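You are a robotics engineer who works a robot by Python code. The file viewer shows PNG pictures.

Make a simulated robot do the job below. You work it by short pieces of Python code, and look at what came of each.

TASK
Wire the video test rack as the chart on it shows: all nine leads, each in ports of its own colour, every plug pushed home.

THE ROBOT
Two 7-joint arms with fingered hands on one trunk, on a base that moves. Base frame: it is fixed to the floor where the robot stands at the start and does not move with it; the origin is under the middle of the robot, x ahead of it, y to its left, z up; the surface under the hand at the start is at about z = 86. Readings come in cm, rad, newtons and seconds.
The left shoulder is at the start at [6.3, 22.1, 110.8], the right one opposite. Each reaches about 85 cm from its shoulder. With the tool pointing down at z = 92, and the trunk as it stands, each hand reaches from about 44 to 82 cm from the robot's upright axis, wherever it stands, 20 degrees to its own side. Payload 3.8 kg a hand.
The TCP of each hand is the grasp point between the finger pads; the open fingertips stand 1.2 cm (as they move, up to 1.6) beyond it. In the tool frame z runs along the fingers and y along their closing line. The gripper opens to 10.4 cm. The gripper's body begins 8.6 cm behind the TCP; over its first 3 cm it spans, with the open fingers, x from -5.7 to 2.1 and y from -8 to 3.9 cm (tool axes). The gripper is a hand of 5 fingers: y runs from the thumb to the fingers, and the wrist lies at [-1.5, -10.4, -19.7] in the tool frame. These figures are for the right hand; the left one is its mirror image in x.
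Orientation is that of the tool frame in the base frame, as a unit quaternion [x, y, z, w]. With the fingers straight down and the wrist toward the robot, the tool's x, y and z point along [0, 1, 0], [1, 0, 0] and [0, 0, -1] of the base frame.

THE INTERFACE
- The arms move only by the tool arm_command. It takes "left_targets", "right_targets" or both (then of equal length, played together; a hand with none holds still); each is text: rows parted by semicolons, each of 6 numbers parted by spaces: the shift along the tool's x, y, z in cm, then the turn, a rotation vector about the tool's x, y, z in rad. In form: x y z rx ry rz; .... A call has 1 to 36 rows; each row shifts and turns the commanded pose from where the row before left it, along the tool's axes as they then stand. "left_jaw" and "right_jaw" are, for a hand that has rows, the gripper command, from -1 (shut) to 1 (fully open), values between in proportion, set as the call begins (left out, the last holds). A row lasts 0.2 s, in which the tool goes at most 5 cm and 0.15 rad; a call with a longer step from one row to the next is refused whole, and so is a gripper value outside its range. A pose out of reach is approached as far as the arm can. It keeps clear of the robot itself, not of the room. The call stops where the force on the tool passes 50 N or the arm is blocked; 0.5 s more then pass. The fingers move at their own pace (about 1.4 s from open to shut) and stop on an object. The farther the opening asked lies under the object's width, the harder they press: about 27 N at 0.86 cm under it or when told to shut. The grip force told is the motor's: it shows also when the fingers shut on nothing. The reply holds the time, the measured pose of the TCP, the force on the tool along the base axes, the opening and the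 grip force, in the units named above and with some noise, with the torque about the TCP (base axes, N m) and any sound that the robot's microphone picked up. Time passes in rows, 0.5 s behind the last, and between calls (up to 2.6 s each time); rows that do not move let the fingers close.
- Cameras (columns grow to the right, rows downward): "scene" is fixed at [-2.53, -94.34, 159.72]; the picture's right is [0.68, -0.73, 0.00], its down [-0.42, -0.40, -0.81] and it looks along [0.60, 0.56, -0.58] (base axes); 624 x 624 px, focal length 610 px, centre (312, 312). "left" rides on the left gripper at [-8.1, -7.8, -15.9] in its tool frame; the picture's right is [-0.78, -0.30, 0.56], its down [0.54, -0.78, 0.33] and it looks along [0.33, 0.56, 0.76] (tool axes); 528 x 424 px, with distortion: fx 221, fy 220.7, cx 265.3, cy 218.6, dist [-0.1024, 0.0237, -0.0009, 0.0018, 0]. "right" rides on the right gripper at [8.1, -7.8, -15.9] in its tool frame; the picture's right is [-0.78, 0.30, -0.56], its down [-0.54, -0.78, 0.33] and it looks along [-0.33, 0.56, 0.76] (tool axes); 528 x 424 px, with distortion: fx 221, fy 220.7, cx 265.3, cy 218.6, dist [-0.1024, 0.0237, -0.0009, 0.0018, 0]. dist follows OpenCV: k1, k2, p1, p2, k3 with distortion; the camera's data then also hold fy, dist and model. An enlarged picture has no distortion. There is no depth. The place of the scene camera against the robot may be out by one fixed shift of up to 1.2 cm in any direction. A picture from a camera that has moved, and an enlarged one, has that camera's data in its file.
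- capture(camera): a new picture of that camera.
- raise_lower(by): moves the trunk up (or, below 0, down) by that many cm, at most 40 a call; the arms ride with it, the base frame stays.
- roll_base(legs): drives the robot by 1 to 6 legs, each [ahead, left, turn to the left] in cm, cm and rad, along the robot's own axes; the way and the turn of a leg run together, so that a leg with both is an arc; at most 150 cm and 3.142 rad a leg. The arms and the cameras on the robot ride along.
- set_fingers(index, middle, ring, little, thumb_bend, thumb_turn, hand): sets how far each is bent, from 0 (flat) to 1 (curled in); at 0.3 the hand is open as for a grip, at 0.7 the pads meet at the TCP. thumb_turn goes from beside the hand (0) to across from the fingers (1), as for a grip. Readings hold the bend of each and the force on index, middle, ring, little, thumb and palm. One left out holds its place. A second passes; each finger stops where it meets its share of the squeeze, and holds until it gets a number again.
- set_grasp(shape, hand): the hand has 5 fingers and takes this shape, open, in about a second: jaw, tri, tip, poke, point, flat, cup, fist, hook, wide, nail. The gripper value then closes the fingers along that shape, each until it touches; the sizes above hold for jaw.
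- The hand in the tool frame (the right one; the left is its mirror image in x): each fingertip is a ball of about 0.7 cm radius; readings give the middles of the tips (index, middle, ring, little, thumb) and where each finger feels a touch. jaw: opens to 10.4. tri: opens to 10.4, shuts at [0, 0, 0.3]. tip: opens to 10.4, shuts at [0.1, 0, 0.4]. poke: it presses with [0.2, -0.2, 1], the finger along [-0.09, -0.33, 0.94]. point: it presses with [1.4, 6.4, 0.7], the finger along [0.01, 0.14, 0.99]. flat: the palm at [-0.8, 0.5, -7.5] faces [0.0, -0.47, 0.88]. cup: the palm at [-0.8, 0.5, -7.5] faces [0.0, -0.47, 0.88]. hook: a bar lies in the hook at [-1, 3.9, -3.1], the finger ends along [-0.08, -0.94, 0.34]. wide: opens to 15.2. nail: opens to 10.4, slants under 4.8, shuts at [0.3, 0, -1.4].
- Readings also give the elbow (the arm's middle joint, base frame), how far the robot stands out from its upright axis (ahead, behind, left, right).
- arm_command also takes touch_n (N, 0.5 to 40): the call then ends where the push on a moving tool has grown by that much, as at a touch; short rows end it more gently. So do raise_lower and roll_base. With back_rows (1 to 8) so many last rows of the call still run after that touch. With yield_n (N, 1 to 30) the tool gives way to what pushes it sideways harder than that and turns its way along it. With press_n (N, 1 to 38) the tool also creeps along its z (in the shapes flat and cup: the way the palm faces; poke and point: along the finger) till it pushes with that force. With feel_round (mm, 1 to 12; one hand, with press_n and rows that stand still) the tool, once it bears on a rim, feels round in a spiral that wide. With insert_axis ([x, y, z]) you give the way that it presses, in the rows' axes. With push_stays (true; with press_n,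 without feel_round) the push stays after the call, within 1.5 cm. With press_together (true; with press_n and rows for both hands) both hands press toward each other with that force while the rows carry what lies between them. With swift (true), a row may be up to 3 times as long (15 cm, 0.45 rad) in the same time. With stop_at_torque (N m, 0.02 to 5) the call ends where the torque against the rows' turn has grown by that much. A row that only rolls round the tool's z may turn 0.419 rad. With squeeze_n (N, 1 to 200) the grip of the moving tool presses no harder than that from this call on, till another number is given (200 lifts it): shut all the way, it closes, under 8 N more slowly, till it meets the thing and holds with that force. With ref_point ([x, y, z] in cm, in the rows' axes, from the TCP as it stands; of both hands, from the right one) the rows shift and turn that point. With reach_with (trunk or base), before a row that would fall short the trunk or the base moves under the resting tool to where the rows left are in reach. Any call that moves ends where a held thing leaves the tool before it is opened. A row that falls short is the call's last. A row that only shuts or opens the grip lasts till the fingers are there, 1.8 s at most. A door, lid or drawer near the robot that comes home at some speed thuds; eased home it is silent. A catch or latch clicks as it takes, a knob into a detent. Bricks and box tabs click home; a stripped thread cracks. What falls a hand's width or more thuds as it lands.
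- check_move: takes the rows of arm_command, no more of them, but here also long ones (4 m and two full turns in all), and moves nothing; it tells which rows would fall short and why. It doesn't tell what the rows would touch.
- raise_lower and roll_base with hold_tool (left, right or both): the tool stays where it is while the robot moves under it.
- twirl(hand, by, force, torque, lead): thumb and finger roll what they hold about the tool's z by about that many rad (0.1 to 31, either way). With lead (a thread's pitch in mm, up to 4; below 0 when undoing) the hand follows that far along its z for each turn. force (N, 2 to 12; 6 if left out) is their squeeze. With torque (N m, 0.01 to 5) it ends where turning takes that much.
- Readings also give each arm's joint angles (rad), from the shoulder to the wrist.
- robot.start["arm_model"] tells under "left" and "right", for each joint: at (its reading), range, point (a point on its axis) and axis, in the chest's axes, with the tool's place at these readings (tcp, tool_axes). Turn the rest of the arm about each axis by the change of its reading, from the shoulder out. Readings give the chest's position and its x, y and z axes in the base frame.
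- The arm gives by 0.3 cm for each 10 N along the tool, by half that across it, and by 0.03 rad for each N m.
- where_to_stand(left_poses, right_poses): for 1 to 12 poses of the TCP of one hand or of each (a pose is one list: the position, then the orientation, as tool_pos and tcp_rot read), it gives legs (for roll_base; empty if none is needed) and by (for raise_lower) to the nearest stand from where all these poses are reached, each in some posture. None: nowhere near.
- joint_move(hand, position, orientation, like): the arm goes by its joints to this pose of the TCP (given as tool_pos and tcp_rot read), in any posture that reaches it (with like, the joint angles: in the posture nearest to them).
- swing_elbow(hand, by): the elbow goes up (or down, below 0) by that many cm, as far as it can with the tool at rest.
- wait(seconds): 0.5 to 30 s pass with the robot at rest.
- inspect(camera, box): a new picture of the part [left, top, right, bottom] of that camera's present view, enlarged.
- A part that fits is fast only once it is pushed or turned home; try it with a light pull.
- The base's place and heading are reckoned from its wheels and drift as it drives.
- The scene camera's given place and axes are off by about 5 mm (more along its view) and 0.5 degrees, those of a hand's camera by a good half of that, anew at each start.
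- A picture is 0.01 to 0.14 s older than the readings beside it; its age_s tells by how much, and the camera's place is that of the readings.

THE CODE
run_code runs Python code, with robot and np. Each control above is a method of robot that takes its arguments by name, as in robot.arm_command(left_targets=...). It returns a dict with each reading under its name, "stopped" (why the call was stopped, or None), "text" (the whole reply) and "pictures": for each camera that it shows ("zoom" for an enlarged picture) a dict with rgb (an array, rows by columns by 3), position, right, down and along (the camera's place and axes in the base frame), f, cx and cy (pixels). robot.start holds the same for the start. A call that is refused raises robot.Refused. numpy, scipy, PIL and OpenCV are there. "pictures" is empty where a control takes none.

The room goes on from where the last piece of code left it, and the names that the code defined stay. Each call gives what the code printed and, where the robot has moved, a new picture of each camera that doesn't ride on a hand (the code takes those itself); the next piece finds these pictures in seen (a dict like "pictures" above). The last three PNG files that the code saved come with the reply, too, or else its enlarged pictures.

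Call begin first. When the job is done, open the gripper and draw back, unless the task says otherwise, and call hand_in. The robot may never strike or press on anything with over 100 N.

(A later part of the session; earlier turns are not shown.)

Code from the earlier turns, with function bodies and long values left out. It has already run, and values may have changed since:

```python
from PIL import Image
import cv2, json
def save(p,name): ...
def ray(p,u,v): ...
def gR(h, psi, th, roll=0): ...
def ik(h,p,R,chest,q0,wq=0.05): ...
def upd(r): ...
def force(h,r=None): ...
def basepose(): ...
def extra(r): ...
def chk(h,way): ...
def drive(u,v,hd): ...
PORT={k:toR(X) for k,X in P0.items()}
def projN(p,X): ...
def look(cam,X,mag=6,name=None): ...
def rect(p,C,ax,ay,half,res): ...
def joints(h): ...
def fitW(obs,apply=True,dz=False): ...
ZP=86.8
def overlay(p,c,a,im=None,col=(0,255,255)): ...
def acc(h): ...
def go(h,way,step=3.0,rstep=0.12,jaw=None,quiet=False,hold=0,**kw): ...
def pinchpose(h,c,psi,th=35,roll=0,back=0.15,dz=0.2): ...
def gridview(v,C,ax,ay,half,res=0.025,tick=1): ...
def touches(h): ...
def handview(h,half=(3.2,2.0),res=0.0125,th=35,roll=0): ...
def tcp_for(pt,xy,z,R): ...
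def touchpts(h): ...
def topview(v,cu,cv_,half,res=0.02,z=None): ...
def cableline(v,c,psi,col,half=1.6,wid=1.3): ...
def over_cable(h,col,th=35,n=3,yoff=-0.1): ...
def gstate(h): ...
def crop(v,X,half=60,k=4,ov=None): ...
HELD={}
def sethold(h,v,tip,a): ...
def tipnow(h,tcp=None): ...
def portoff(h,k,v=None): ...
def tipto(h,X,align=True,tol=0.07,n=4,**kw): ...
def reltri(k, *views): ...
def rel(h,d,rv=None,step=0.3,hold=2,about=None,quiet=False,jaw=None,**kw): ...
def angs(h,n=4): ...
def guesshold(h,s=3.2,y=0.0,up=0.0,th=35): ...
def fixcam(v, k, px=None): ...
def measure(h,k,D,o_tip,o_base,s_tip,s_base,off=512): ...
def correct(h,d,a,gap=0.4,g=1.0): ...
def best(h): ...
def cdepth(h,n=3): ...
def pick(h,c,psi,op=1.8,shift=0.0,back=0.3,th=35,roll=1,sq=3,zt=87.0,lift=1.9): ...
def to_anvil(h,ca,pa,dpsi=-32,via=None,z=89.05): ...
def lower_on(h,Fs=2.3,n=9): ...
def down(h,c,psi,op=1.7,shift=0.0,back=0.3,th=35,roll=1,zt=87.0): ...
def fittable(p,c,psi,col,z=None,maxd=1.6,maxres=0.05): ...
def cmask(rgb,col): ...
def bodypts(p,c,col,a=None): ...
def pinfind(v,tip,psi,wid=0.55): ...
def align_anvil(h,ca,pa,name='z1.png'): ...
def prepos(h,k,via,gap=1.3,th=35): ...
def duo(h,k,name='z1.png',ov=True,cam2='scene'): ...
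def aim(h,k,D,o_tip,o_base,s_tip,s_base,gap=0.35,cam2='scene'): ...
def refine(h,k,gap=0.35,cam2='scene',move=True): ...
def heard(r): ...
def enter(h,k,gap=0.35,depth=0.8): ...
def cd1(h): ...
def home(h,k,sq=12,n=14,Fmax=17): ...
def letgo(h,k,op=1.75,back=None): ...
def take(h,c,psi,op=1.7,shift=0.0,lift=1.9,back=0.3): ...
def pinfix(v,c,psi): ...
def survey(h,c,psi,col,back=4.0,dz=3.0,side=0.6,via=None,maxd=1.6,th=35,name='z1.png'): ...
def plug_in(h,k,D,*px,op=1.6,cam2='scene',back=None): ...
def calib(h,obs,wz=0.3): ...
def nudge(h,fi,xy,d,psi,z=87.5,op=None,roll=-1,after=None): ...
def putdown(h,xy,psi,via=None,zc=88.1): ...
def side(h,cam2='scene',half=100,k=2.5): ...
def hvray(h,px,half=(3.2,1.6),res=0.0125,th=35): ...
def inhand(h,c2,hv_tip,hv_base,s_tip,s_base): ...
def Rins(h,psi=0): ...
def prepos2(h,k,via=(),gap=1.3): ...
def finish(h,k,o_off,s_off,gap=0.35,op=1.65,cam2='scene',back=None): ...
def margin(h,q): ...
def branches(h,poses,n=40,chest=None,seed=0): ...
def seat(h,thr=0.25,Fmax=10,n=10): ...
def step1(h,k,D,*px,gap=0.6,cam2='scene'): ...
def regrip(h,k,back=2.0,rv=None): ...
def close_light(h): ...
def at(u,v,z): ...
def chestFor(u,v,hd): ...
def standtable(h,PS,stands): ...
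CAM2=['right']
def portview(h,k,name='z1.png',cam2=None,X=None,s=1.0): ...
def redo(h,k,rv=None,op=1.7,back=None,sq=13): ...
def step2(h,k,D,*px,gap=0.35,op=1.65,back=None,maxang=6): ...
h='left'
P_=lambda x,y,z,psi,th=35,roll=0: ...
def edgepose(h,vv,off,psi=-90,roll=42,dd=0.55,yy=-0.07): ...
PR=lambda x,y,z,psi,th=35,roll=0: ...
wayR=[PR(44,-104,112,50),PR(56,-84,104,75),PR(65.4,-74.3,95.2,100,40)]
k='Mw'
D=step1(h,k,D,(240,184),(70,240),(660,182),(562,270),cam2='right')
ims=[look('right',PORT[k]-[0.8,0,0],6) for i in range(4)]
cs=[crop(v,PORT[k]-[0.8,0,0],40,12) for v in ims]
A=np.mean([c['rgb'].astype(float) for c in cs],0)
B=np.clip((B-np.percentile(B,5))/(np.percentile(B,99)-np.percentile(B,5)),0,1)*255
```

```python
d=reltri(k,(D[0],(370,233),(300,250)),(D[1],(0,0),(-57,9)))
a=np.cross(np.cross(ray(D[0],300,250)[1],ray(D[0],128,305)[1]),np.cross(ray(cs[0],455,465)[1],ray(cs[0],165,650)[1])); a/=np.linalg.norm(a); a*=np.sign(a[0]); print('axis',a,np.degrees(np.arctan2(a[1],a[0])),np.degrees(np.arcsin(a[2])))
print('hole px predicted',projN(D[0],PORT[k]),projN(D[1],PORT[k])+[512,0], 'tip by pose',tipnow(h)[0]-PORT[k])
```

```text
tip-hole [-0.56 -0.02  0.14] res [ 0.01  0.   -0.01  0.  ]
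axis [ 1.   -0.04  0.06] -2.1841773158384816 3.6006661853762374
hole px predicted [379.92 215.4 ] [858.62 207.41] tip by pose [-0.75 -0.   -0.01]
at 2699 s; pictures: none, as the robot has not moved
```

```python
rel(h,np.array([-0.35,0,0])-d,rv=[0,1.5,1.5],about=HELD[h][0],step=0.15,hold=3)
D=duo(h,k,cam2='right',name='z1.png')
s=enter(h,k); print(s); joints(h)
```

```text
[ 80.04 -43.28  98.96] F [-1.01 -0.15 -0.1 ] 2.9 2.9
  depth -0.15 [-0.43 -0.58 -0.2 ] 2.9 2.9
  depth 0.05 [-0.07 -1.3  -0.1 ] 2.9 3.0
  depth 0.25 [-1.56  0.5  -0.1 ] 3.0 3.1
  depth 0.45 [-2.47  0.07 -0.6 ] 5.5 5.4
  depth 0.65 [-4.26 -0.26 -0.5 ] 5.3 5.4
op 0.98 gf 5.8 f [5.3, 0.0, 0.1, 0.1, 5.4, 0.0] tips [-0.11  1.14  0.37] [-0.07 -1.14  0.35] dist 2.28 ang [-6, -16] 0.153895
0.6500000000000001
   q [ 1.34 -0.06 -0.7   0.31 -0.11 -1.44  2.15] elbow [ 39.97 -45.47 119.49] chest z 125.14
at 2710 s; pictures: scene, z1.png, z2.png
```

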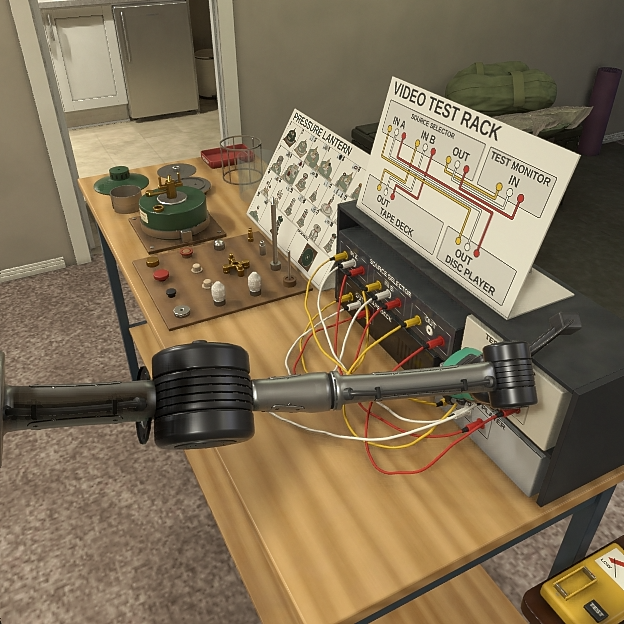

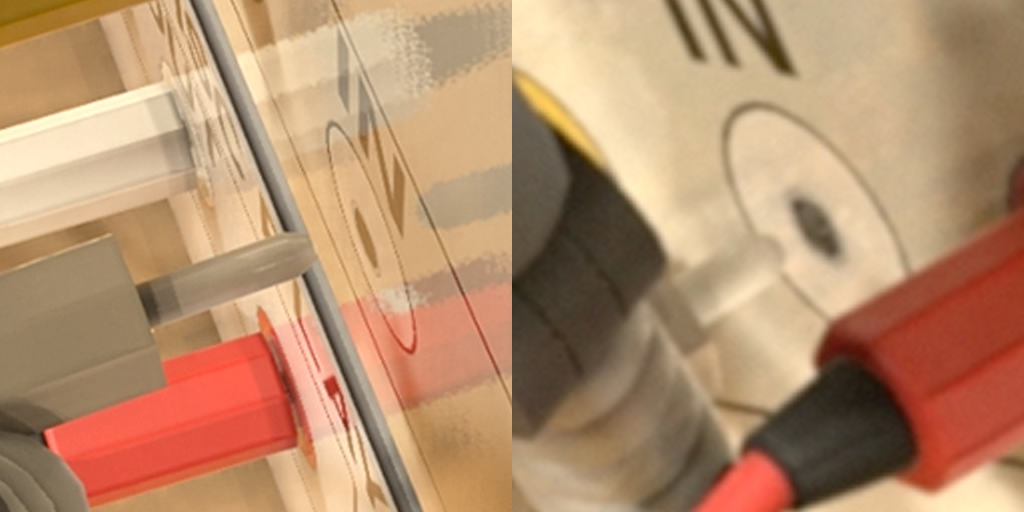

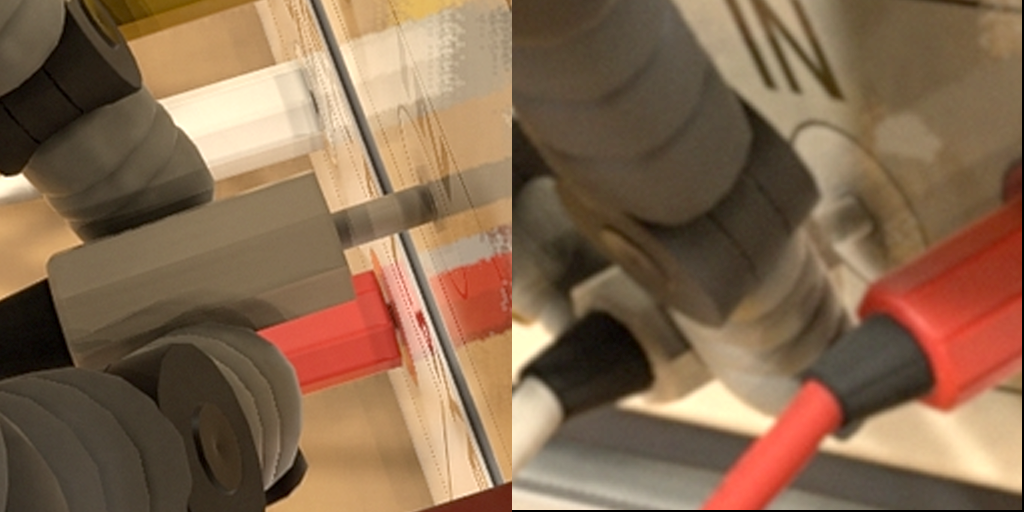

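```python
rel(h,[-1.9,0,0],step=0.15,hold=3); print(gstate(h),cdepth(h,2)); joints(h)
pL=acc(h)[0]
r=upd(robot.roll_base(legs=[[0,0,float(np.radians(-12))]],hold_tool='both')); print(r['stopped'],extra(r),np.round(basepose(),2))
print(acc(h)[0]-pL,acc('right')[0],gstate(h),cdepth(h,2)); joints(h)
D=duo(h,k,cam2='right')
```

```text
[ 79.27 -43.22  98.94] F [ 0.36 -0.4  -0.3 ] 2.6 2.7
op 0.90 gf 2.9 f [2.6, 0.0, 0.0, 0.1, 2.7, 0.0] tips [-0.11  1.14  0.37] [-0.07 -1.14  0.35] dist 2.28 ang [-6, -6] 0.14997500000000002
   q [ 1.21  0.08 -0.78  0.68 -0.04 -1.61  2.17] elbow [ 39.16 -41.4  115.21] chest z 125.23
None [] [  7.79 -62.17 -15.78]
[ 0.07 -0.06 -0.01] [ 65.2  -74.29  95.15] op 0.90 gf 3.3 f [2.7, 0.0, 0.1, 0.0, 2.7, 0.1] tips [-0.11  1.14  0.37] [-0.08 -1.28  0.25] dist 2.42 ang [-8, 3] 0.18319000000000002
   q [ 1.    0.44 -0.66  1.11  0.   -1.8   2.19] elbow [ 41.54 -37.63 111.31] chest z 125.34
at 2717 s; pictures: scene, z1.png
```

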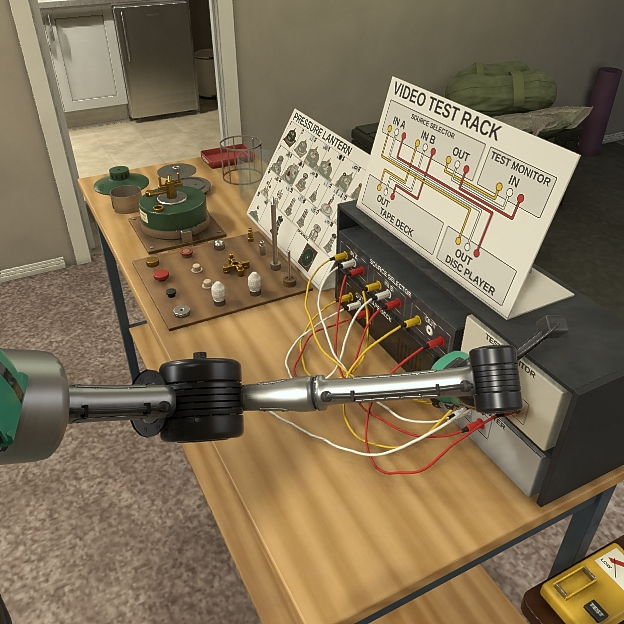

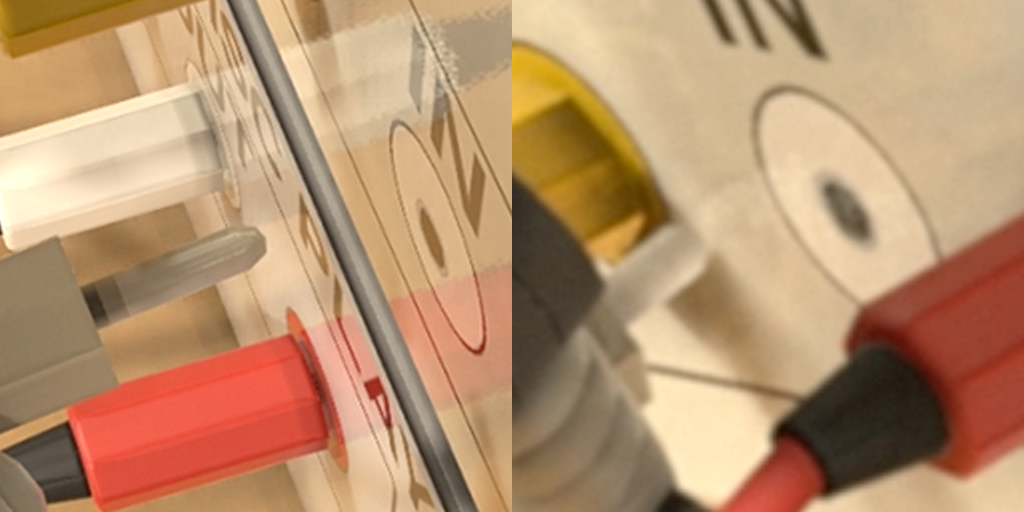

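```python
def axis2(c1,t1,b1,c2,t2,b2,off=512):
    a=np.cross(np.cross(ray(c1,*t1)[1],ray(c1,*b1)[1]),np.cross(ray(c2,t2[0]-off,t2[1])[1],ray(c2,b2[0]-off,b2[1])[1])); a/=np.linalg.norm(a); a*=np.sign(a[0])
    print('yaw %.1f pitch %.1f'%(np.degrees(np.arctan2(a[1],a[0])),np.degrees(np.arcsin(a[2])))); return a
d=reltri(k,(D[0],(431,236),(265,240)),(D[1],(847,211),(706,232)))
a=axis2(D[0],(265,240),(92,305),D[1],(706,232),(615,298))
rv=np.degrees(np.cross(a,[1,0,0])); print(rv)
rel(h,np.array([-0.55,0,0])-d,rv=rv*[0,0.6,0.8],about=HELD[h][0],step=0.2,hold=3); joints(h)
D=duo(h,k,cam2='right')
```

```text
tip-hole [-1.17  0.24  0.24] res [ 0.02  0.01 -0.02  0.01]
yaw 1.2 pitch 4.7
[ 0.   4.7 -1.2]
   [ 79.91 -43.53  99.04] F [ 0.22 -0.03  0.5 ] 2.7 2.6
   q [ 1.05  0.41 -0.67  1.03  0.01 -1.78  2.14] elbow [ 42.16 -38.54 112.22] chest z 125.34
at 2719 s; pictures: scene, z1.png
```

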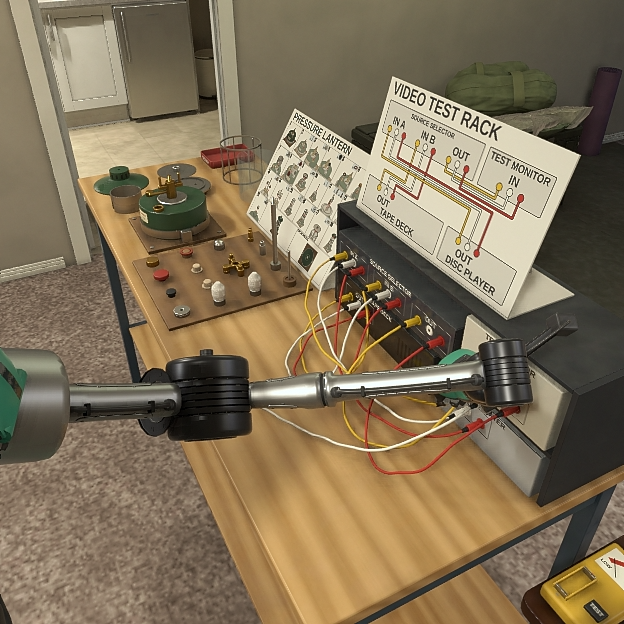

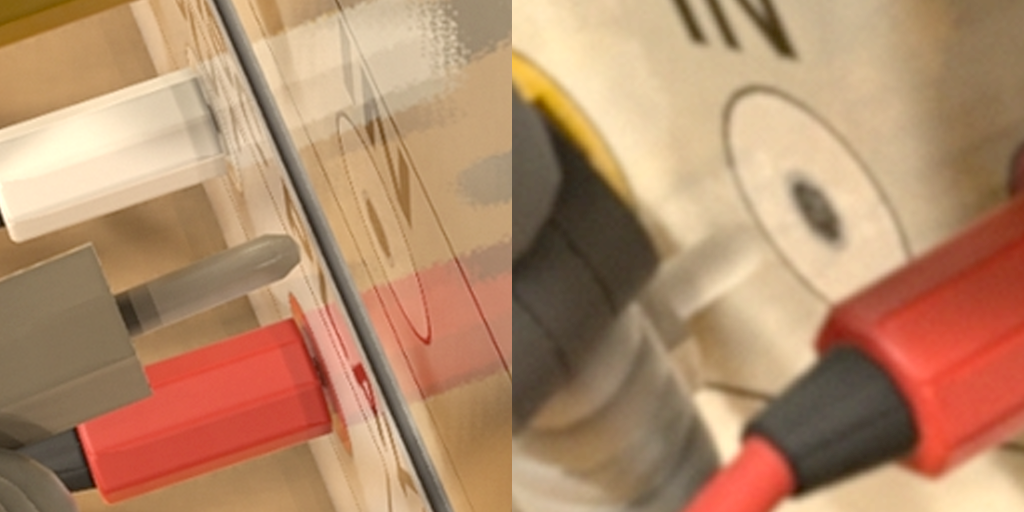

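```python
d=reltri(k,(D[0],(382,229),(299,249)),(D[1],(815,210),(758,240)))
a=axis2(D[0],(299,249),(125,315),D[1],(758,240),(668,297))
assert np.hypot(d[1],d[2])<0.3
rel(h,np.array([-0.35,0,0])-d,step=0.15,quiet=True); s=enter(h,k); joints(h)
if s>=0.55:
    ok=home(h,k,n=12); print('snap',ok,force(h),gstate(h))
```

```text
tip-hole [-0.6   0.06 -0.01] res [ 0.02  0.01 -0.02  0.  ]
yaw 0.7 pitch 2.1
  depth -0.15 [-0.57  0.11  0.  ] 2.7 2.6
  depth 0.05 [0.46 0.49 0.2 ] 2.7 2.7
  depth 0.25 [-0.61  0.21  0.1 ] 2.7 2.6
  depth 0.45 [-2.44  0.29 -0.7 ] 3.5 3.1
  depth 0.65 [-3.17  0.24  0.4 ] 5.4 5.0
op 0.96 gf 5.7 f [5.4, 0.1, 0.0, 0.0, 5.0, 0.1] tips [-0.06  1.    0.35] [ 0.02 -1.09  0.32] dist 2.09 ang [-9, -15] 0.17356500000000002
   q [ 1.09  0.37 -0.67  0.93  0.   -1.74  2.13] elbow [ 42.79 -39.64 112.97] chest z 125.34
   [-3.33  0.4  -0.8 ] 10.5 10.3 0.1
   [-5.16  0.17 -1.2 ] 10.6 10.5 0.07
   [-6.08  0.37 -1.2 ] 10.8 10.5 0.11
   [-8.01  0.42 -0.2 ] 10.9 10.5 0.08
   [-8.71  0.59 -0.6 ] 10.7 10.5 0.15
   [-10.33  -0.52  -0.2 ] 10.9 10.6 0.15
   [-12.15   0.1    0.  ] 10.9 10.5 0.11
  ! ['heard: snap']
   [-8.48 -0.07 -2.  ] 10.4 10.3 0.12
   [ 82.28 -43.44  98.93] F [-12.26   0.7    0.2 ] 11.0 10.0
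snap True [-12.26   0.7    0.2 ] op 0.95 gf 11.8 f [11.0, 0.1, 0.0, 0.0, 10.0, 0.0] tips [-0.08  1.05  0.27] [-0.08 -1.13  0.29] dist 2.18 ang [-9, -22]
at 2745 s; pictures: scene, z2.png
```

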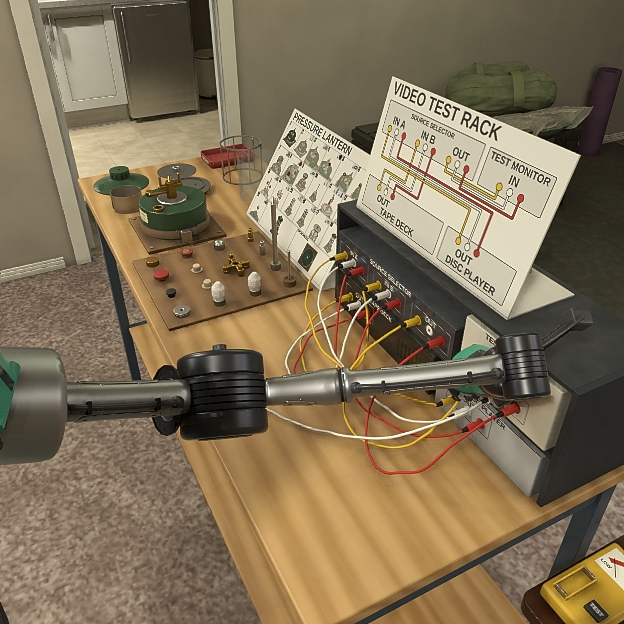

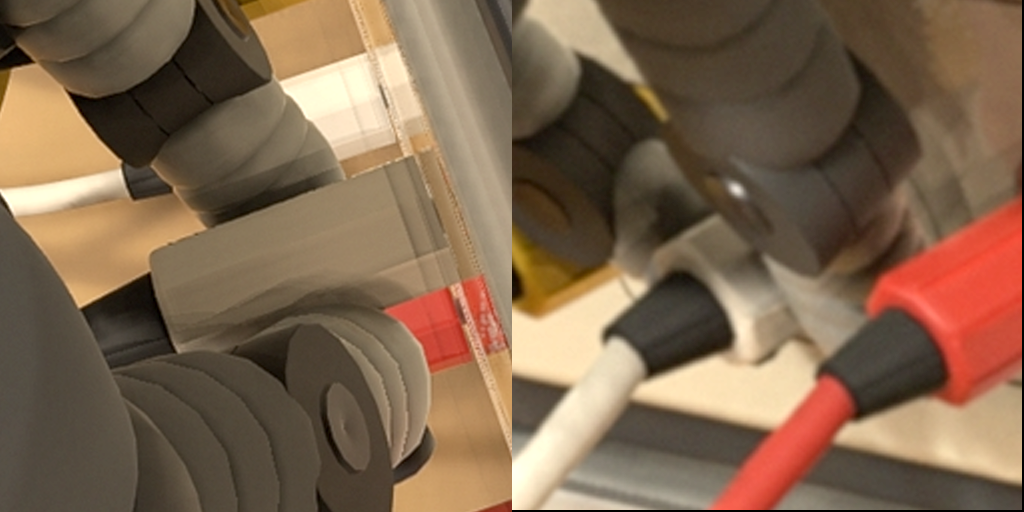

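```python
letgo(h,k,op=1.65); joints(h)
```

```text
open [0.21 0.29 1.2 ] [2.4, 0.0, 0.0, 0.0, 0.8, 0.0]
   q [ 1.02  0.45 -0.63  1.21  0.01 -1.92  2.11] elbow [ 41.76 -36.93 111.72] chest z 125.23
at 2752 s; pictures: scene, z3.png
```

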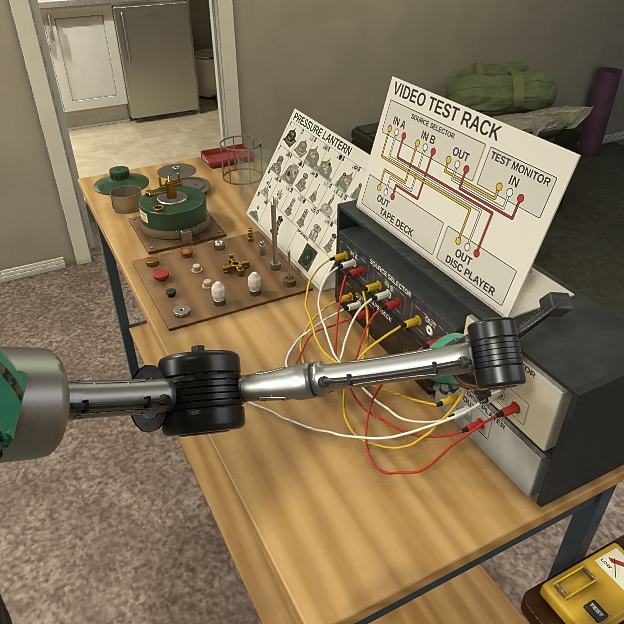

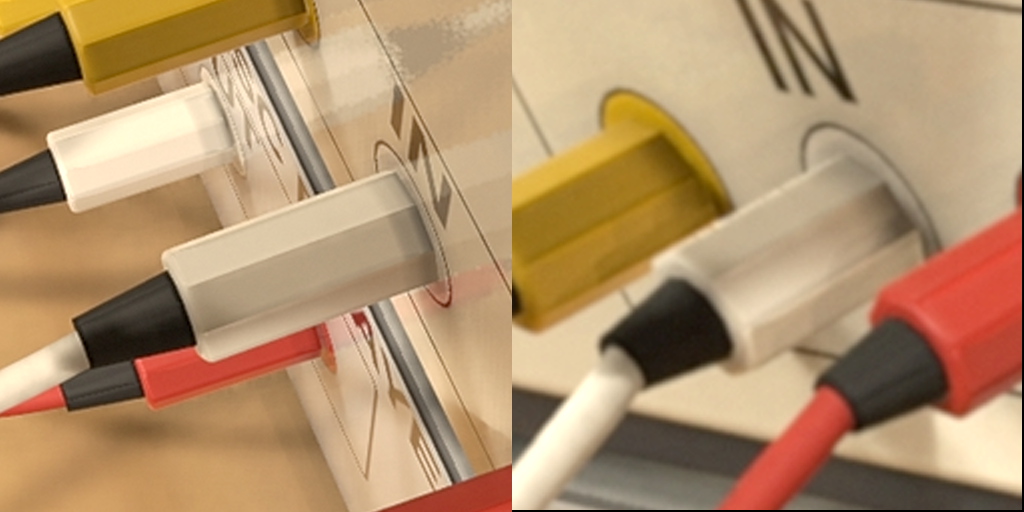

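```python
go(h,[P_(72,-42,107,-15,35),P_(62,-40,110,-40,35),P_(52,-38,110,-60,35)],step=1.5,rstep=0.08,hold=2); joints(h)
go('right',[PR(56,-84,104,75),PR(44,-98,112,50)],step=2,rstep=0.1,hold=2); joints('right')
v=look('scene',np.array([53,-10,86.8]),3); save(v,'z1.png')
Image.fromarray(topview(v,54,-12,(10,10),res=0.03)).save('z2.png')
```

```text
! ['left hand out of reach, approached as far as the arm can: row 18 (row 18: joint 4 at its end (1 is at the shoulder); short by 1.4 cm and 0.035 rad)']
left p [ 56.34 -38.69 109.98] F [ 0.42 -0.59 -0.8 ] op 1.61 gf 0.0 stop None err [ 4.34 -0.69 -0.02] 8.01
   q [-0.34  0.91  0.63  2.51  0.7  -1.48  1.52] elbow [ 18.35 -17.01 108.51] chest z 125.22
right p [ 44.13 -98.07 112.15] F [-0.56 -0.2  -0.1 ] op 1.59 gf 0.0 stop None err [ 0.13 -0.07  0.15] 0.41
   q [ 0.14  0.94  0.21  2.36  0.95 -1.41  1.2 ] elbow [   1.93 -108.32  108.38] chest z 125.23
at 2761 s; pictures: scene, z1.png, z2.png
```

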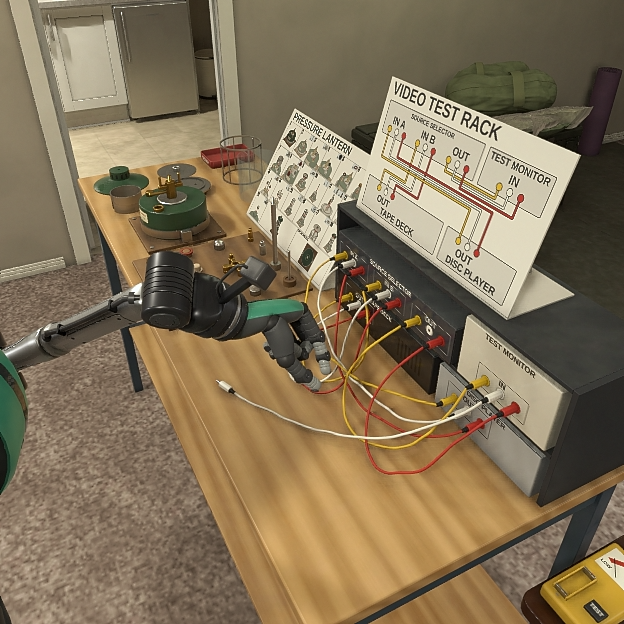

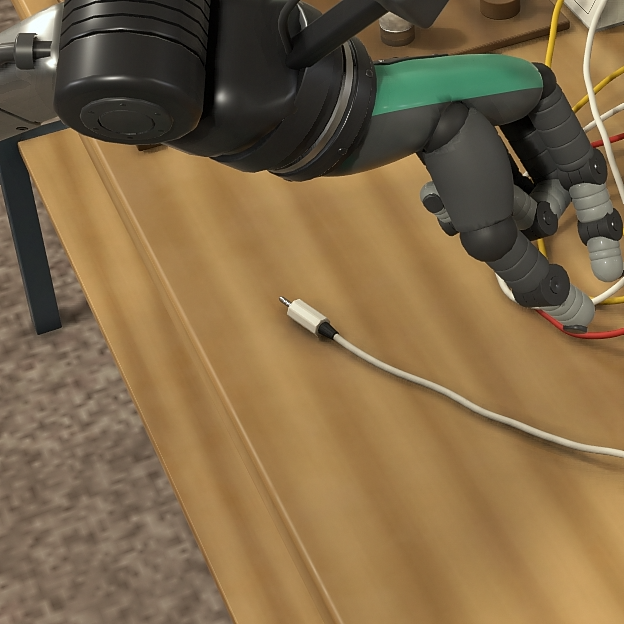

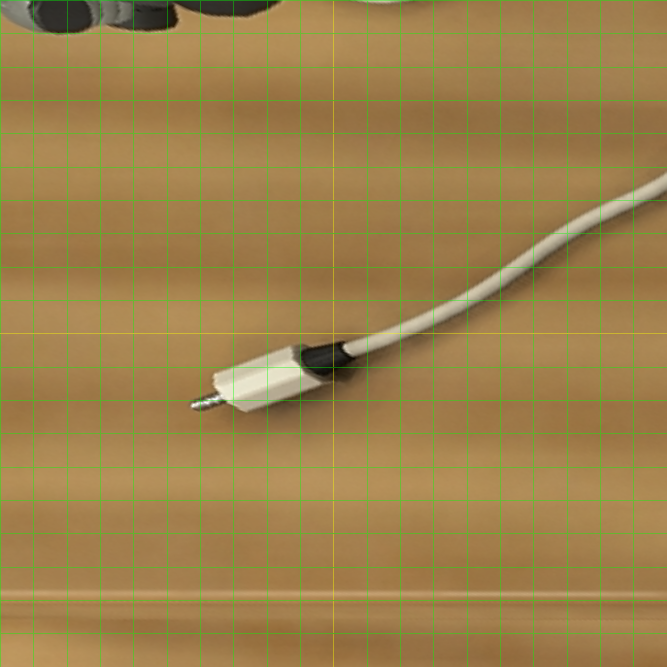

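```python
h='right'
PS={'pick':pinchpose(h,[52.65,-10,ZP],110),'edge':edgepose(h,-22,0,psi=90,roll=-42)[:2],'mid':PR(62,-25,102,45),'Ow38':(PORT['Ow']-[1.5,0,0],gR(h,0,38)),'Ow25':(PORT['Ow']-[1.5,0,0],gR(h,0,25))}
print(edgepose(h,-22,0,psi=90,roll=-42))
standtable(h,PS,[(7,10,20),(7,0,20),(7,-8,20),(7,0,10),(7,-8,10),(7,-15,10),(7,-15,20),(8,-3,0),(8,-10,0)])
for st in [(7,10,20),(7,0,10),(7,-8,10),(7,-8,20),(7,-15,10)]:
    for n in ('Ow38','Ow25'):
        q,e=ik(h,*PS[n],chestFor(*st),np.array([0.8,0.3,-0.3,1.2,-0.1,-1.5,2.0])); print(st,n,q,round(e,3))
```

```text
(array([ 45.46, -22.  ,  87.07]), array([[-0.38,  0.74,  0.55],
       [ 0.82, -0.  ,  0.57],
       [ 0.43,  0.67, -0.61]]), array([-0.67,  0.  ,  0.74]))
(7, 10, 20) pick 0.62/j4 | edge 0.25/j1 | mid 0.34/j4 | Ow38 0.61/j6 | Ow25 0.48/j6
(7, 0, 20) pick 0.50/j4 | edge 0.19/j1 | mid 0.20/j4 | Ow38 0.50/j6 | Ow25 0.38/j6
(7, -8, 20) pick 0.49/j4 | edge 0.12/j7 | mid 0.18/j4 | Ow38 0.44/j6 | Ow25 0.33/j6
(7, 0, 10) pick 0.62/j4 | edge 0.32/j1 | mid 0.32/j4 | Ow38 0.58/j6 | Ow25 0.50/j6
(7, -8, 10) pick 0.61/j4 | edge 0.40/j1 | mid 0.31/j4 | Ow38 0.52/j2 | Ow25 0.48/j2
(7, -15, 10) pick 0.66/j4 | edge 0.43/j4 | mid 0.36/j4 | Ow38 0.41/j2 | Ow25 0.16/j4 X
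(7, -15, 20) pick 0.53/j4 | edge 0.37/j7 | mid 0.22/j4 | Ow38 0.40/j6 | Ow25 0.32/j6
(8, -3, 0) pick 0.71/j4 | edge 0.52/j4 | mid 0.41/j4 | Ow38 0.43/j2 | Ow25 0.16/j4 X
(8, -10, 0) pick 0.73/j4 | edge 0.48/j4 | mid 0.43/j4 | Ow38 0.28/j2 | Ow25 0.16/j4 X
(7, 10, 20) Ow38 [ 0.62  0.67 -0.1   1.27 -0.15 -1.42  1.99] 0.0
(7, 10, 20) Ow25 [ 0.83  0.65 -0.19  1.06 -0.1  -1.54  1.81] 0.0
(7, 0, 10) Ow38 [ 0.92  0.32 -0.41  1.02 -0.3  -1.45  2.1 ] 0.0
(7, 0, 10) Ow25 [ 1.12  0.25 -0.42  0.73 -0.24 -1.51  1.94] 0.0
(7, -8, 10) Ow38 [ 1.    0.17 -0.48  0.91 -0.36 -1.5   2.19] 0.0
(7, -8, 10) Ow25 [ 1.22  0.08 -0.47  0.54 -0.29 -1.52  2.05] 0.001
(7, -8, 20) Ow38 [ 0.81  0.39 -0.35  1.2  -0.33 -1.62  2.16] 0.0
(7, -8, 20) Ow25 [ 0.98  0.35 -0.37  0.97 -0.25 -1.7   2.01] 0.0
(7, -15, 10) Ow38 [ 1.11  0.01 -0.54  0.69 -0.4  -1.5   2.29] 0.0
(7, -15, 10) Ow25 [ 1.42 -0.07 -0.99  0.19  0.18 -1.41  2.22] 0.7
at 2761 s; pictures: none, as the robot has not moved
```

```python
rel('left',[1.5,0,3],step=1,quiet=True)
r=upd(robot.roll_base(legs=[[0,0,float(np.radians(15.78))]])); print(np.round(basepose(),2),r['stopped'],extra(r))
r=drive(7,2,15)
print(acc('left')[0],acc('right')[0]); joints('right')
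r=robot.capture(camera='right'); Image.fromarray(r['pictures']['right']['rgb']).save('z1.png')
```

```text
[  7.62 -62.1    0.26] None []
base [ 6.64  1.86 14.87] None [] [48.2, 37.6, 55.5, 53.9]
[ 37.91  47.23 112.96] [ 56.47 -10.89 112.12]
   q [ 0.14  0.94  0.21  2.36  0.95 -1.41  1.2 ] elbow [ 25.35 -40.76 108.41] chest z 125.17
at 2768 s; pictures: scene, z1.png
```

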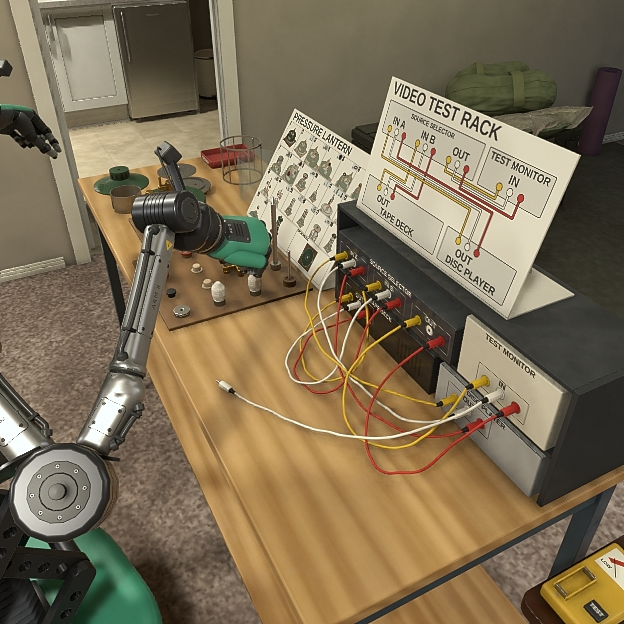

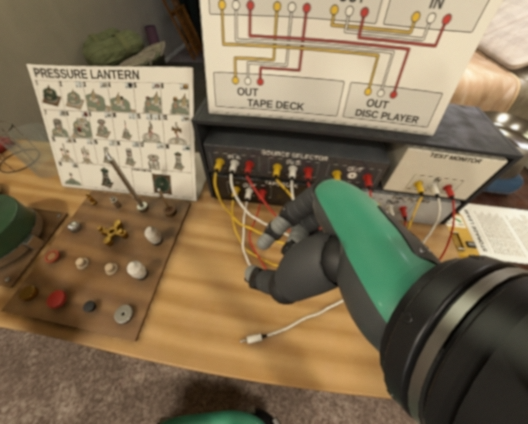

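```python
def ringview(cam,g,mag=5):
    v=look(cam,PORT[g+'w'],mag); res=0.02
    im,_,_=rect(v,PORT[g+'w'],[0,-1,0],[0,0,-1],(6,2.5),res); im=im.copy()
    for col in 'ywr':
        d=PORT[g+col]-PORT[g+'w']; cx,cy=(6-d[1])/res,(2.5-d[2])/res
        cv2.circle(im,(int(cx),int(cy)),int(1.0/res),(0,255,0),1); cv2.drawMarker(im,(int(cx),int(cy)),(0,255,255),cv2.MARKER_CROSS,10,1)
    return im,v
ims=[];VV={}
for g in 'AOM':
    im,VV[g]=ringview('right',g); ims.append(im)
Image.fromarray(np.vstack(ims)).save('z1.png')
v=look('right',np.array([46.2,0,86.2]),1.6); Image.fromarray(topview(v,47,-2,(20,3),res=0.03,z=86.2)).save('z2.png'); print(v['position'])
```

```text
[ 47.8  -12.13 130.2 ]
at 2768 s; pictures: z1.png, z2.png
```

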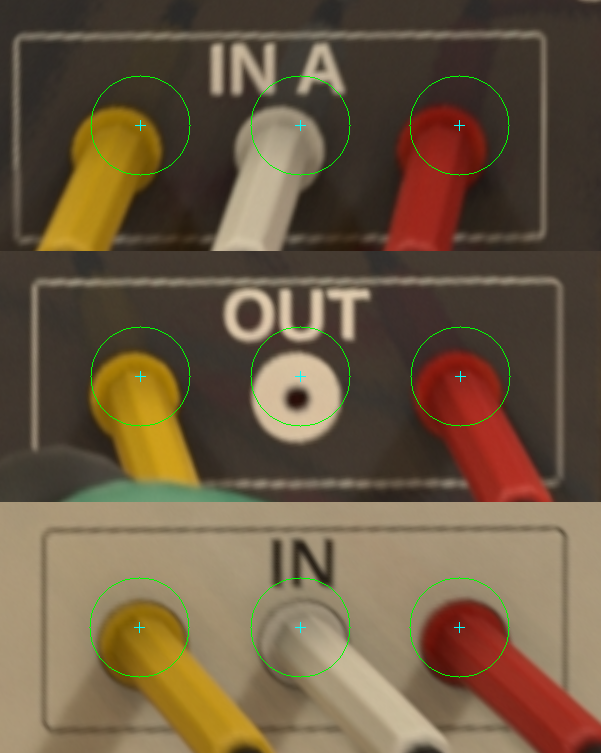

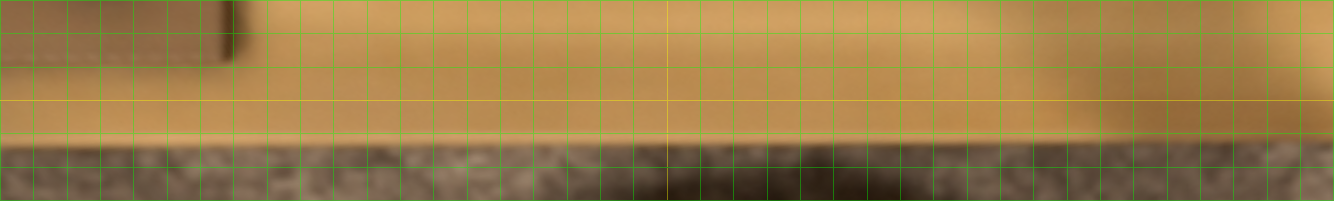

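```python
def ringobs(v,g,pts,cam='right'):
    out=[]
    for col,(x,y) in zip('ywr',pts):
        X=PORT[g+'w']+[0,6-x*0.02,2.5-y*0.02]; px=projN(v,X)
        out.append(dict(k=g+col,cam=cam,xy=np.array([(px[0]-v['cx'])/v['f'],(px[1]-v['cy'])/v.get('fy',v['f'])]),tcpB=v['tcpB']))
    return out
ob=ringobs(VV['A'],'A',[(117,150),(280,150),(442,149)])+ringobs(VV['O'],'O',[(135,146),(297,147),(459,146)])+ringobs(VV['M'],'M',[(141,141),(303,141),(464,141)])
fitW(ob)
ims=[]
for g in 'AOM':
    im,VV[g]=ringview('right',g); ims.append(im)
Image.fromarray(np.vstack(ims)).save('z1.png')
v=look('right',np.array([46.2,0,86.2]),1.6); Image.fromarray(topview(v,47,-2,(20,3),res=0.03,z=86.2)).save('z2.png'); print(v['position'],basepose())
```

```text
fitW n 9 shift [-0.35  0.39  0.  ] yaw 0.27 rms 0.016
[ 48.32 -12.21 130.2 ] (np.float64(7.223914276385955), np.float64(1.9698905157542461), np.float64(14.60457404320798))
at 2768 s; pictures: z1.png, z2.png
```

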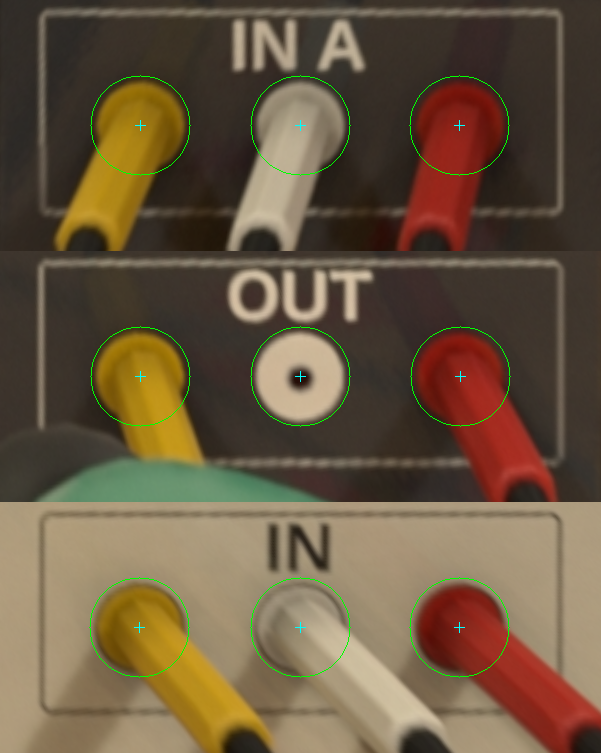

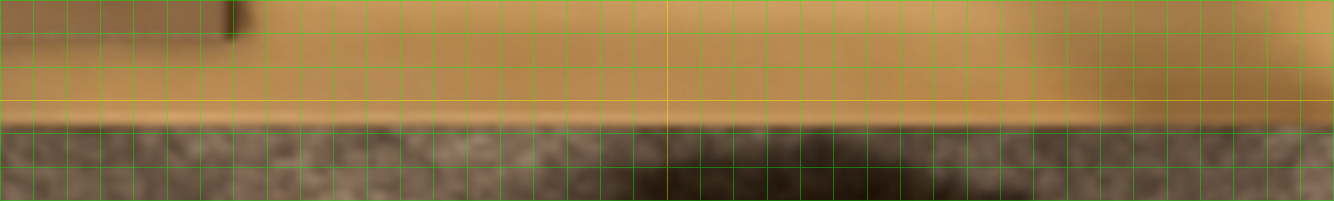

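```python
h='right'; EDGE=46.25
c,psi=survey(h,[52.65,-10.05],110,'w',back=3.0,dz=4.0,via=[PR(55,-13,104,95)])
joints(h)
```

```text
plug w [ 52.81 -10.39  86.8 ] psi 109.5 res 0.024
  pin says 0.01
   q [-0.27  0.72  0.22  2.    1.29 -1.02  0.13] elbow [ 16.3  -39.19 103.78] chest z 125.17
at 2771 s; pictures: scene, z1.png
```

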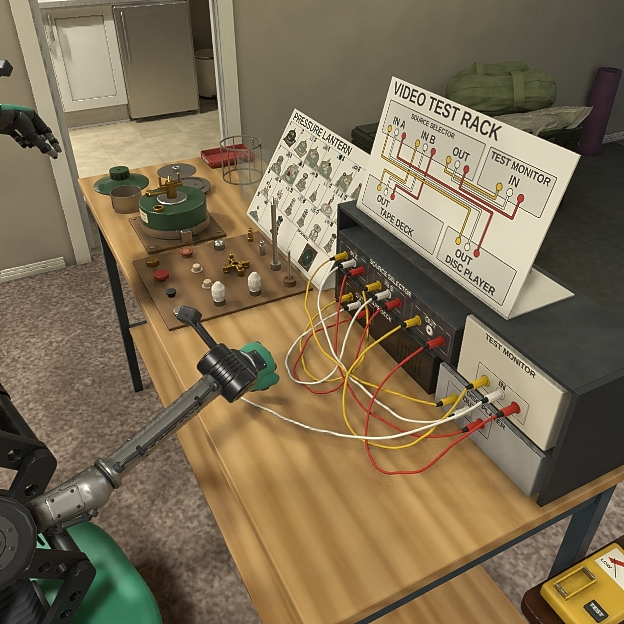

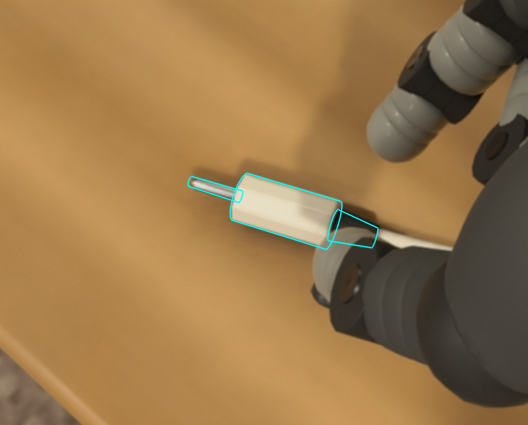

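```python
take(h,c,psi,op=1.7,back=0.3)
```

```text
! ["stopped in row 7 (right hand): the force on the tool changed by as much as was asked; the commanded pose now lies on the row's line, as far along as the tool got"]
 down z 87.25 [-0.13  0.38  1.2 ] [0.6, 0.1, 0.1, 0.0, 0.4, 0.0]
 close 0.7 [-1.19 -0.53  3.1 ] op 0.94 gf 3.4 f [2.6, 0.0, 0.0, 0.1, 3.9, 0.0] tips [0.14 1.22 0.41] [ 0.11 -1.18  0.33] dist 2.40 ang [21, 63] 0.6083875
 held op 0.93 gf 2.9 f [2.1, 0.0, 0.0, 0.1, 2.0, 0.1] tips [0.14 1.22 0.41] [-0.01 -1.16  0.25] dist 2.39 ang [8, 17] 0.37815750000000004
at 2781 s; pictures: scene, z2.png
```

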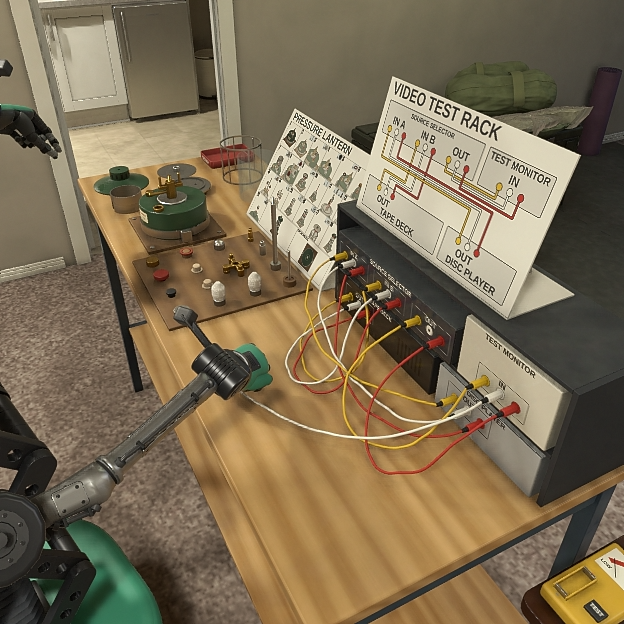

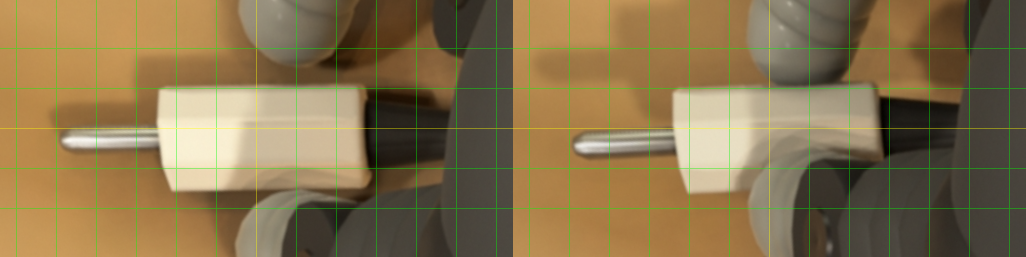

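```python
p,R,n_=edgepose(h,-20,1.0,psi=90,roll=-42,dd=0.55,yy=0.0); print(p,n_)
way=[(np.r_[51.5,-15,89.0],gR(h,100,35,0)),(np.r_[48,-19,89.0],gR(h,92,35,-20)),(p,R)]
t_=chk(h,way); print(t_[:200])
assert t_.startswith('every row')
r=go(h,way,step=0.45,rstep=0.04,hold=3,touch_n=3)
print(gstate(h),cdepth(h,3)); joints(h)
v=look(h,np.array([EDGE,-19.5,86.6]),5); save(v,'z1.png')
v2=look('scene',np.array([EDGE,-20,86.6]),6); save(v2,'z2.png')
```

```text
[ 44.84 -20.    87.77] [-0.67  0.    0.74]
every row is in reach
right fingertips at the last pose, as now bent (base frame): [[36.0, -34.8, 88.4], [31.0, -37.3, 90.4], [30.5, -39.0, 90.0], [30.1, -40.1, 89.8], [34.4, -34.3, 86.9]]
right p [ 45.09 -20.11  87.57] F [-0.03 -0.22  0.  ] op 0.86 gf 2.9 stop None err [ 0.25 -0.11 -0.2 ] 0.38
op 0.86 gf 2.9 f [2.2, 0.1, 0.0, 0.0, 2.3, 0.1] tips [0.1  1.07 0.34] [ 0.06 -1.14  0.39] dist 2.21 ang [21, 9] 0.3958616666666666
   q [-0.77  0.    0.5   2.04  2.15 -0.69 -1.45] elbow [ -3.24 -25.48 103.37] chest z 125.15
at 2789 s; pictures: scene, z1.png, z2.png
```

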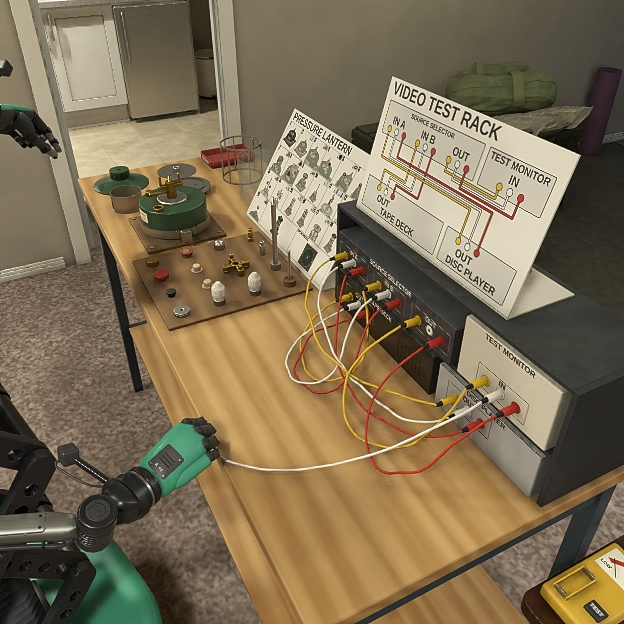

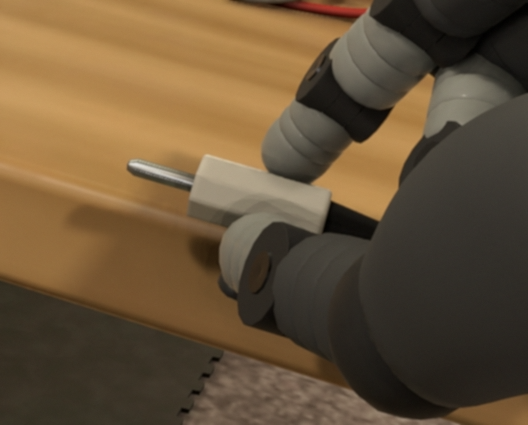

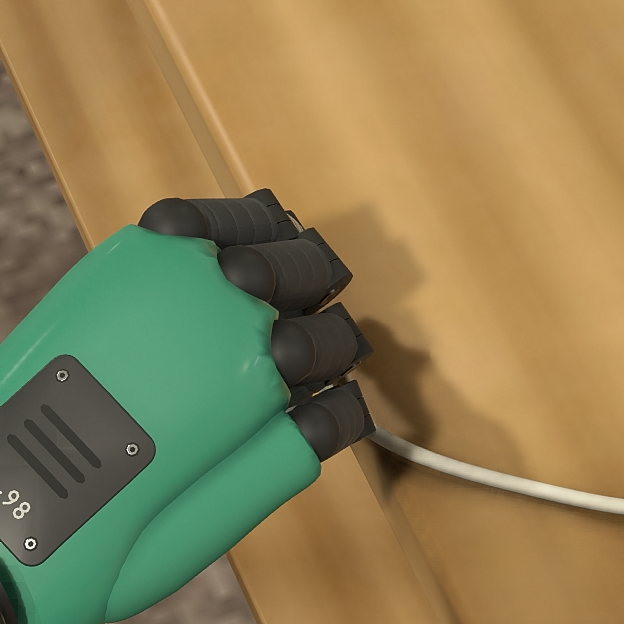

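```python
pb,_=best(h); print('best',pb,'target',p)
rel(h,(p-pb)-0.7*n_,step=0.2,hold=3,quiet=True)
for i in range(12):
    r=rel(h,-0.1*n_,step=0.1,hold=5,quiet=True); F=force(h); print(i,np.round(F@n_,2),F,r[h+'_finger forces'],cd1(h))
    ff=r[h+'_finger forces']
    if F@n_>2.0 or r['stopped'] or abs(ff[0]-ff[4])>1.0: break
print(best(h)[0]-p, gstate(h),touches(h))
v=look(h,np.array([EDGE,-19.5,86.6]),6); save(v,'z1.png')
```

```text
best [ 45.02 -20.13  87.63] target [ 44.84 -20.    87.77]
0 -0.06 [-0.14  0.69 -0.2 ] [2.3, 0.0, 0.0, 0.1, 2.2, 0.1] 0.420595
1 -1.44 [ 0.72  0.68 -1.3 ] [2.3, 0.0, 0.0, 0.0, 2.2, 0.0] 0.404145
2 -0.12 [ 0.51 -0.24  0.3 ] [2.4, 0.0, 0.1, 0.1, 2.1, 0.0] 0.36319499999999993
3 1.06 [-0.58  0.43  0.9 ] [2.2, 0.0, 0.0, 0.0, 2.2, 0.0] 0.36728999999999995
4 0.82 [0.  0.  1.1] [2.8, 0.1, 0.0, 0.0, 2.4, 0.0] 0.40088999999999997
5 2.73 [-1.63  1.01  2.2 ] [3.3, 0.0, 0.0, 0.1, 3.1, 0.0] 0.44593499999999997
[ 0.8  -0.08 -0.75] op 0.86 gf 2.9 f [3.3, 0.0, 0.0, 0.1, 3.1, 0.0] tips [0.1  1.07 0.34] [ 0.06 -1.14  0.39] dist 2.21 ang [20, 20] ['right_touch: [[0.02, 0.58, 0.51], -, -, -, [0.01, -0.6, 0.6]]']
at 2800 s; pictures: scene, z1.png
```

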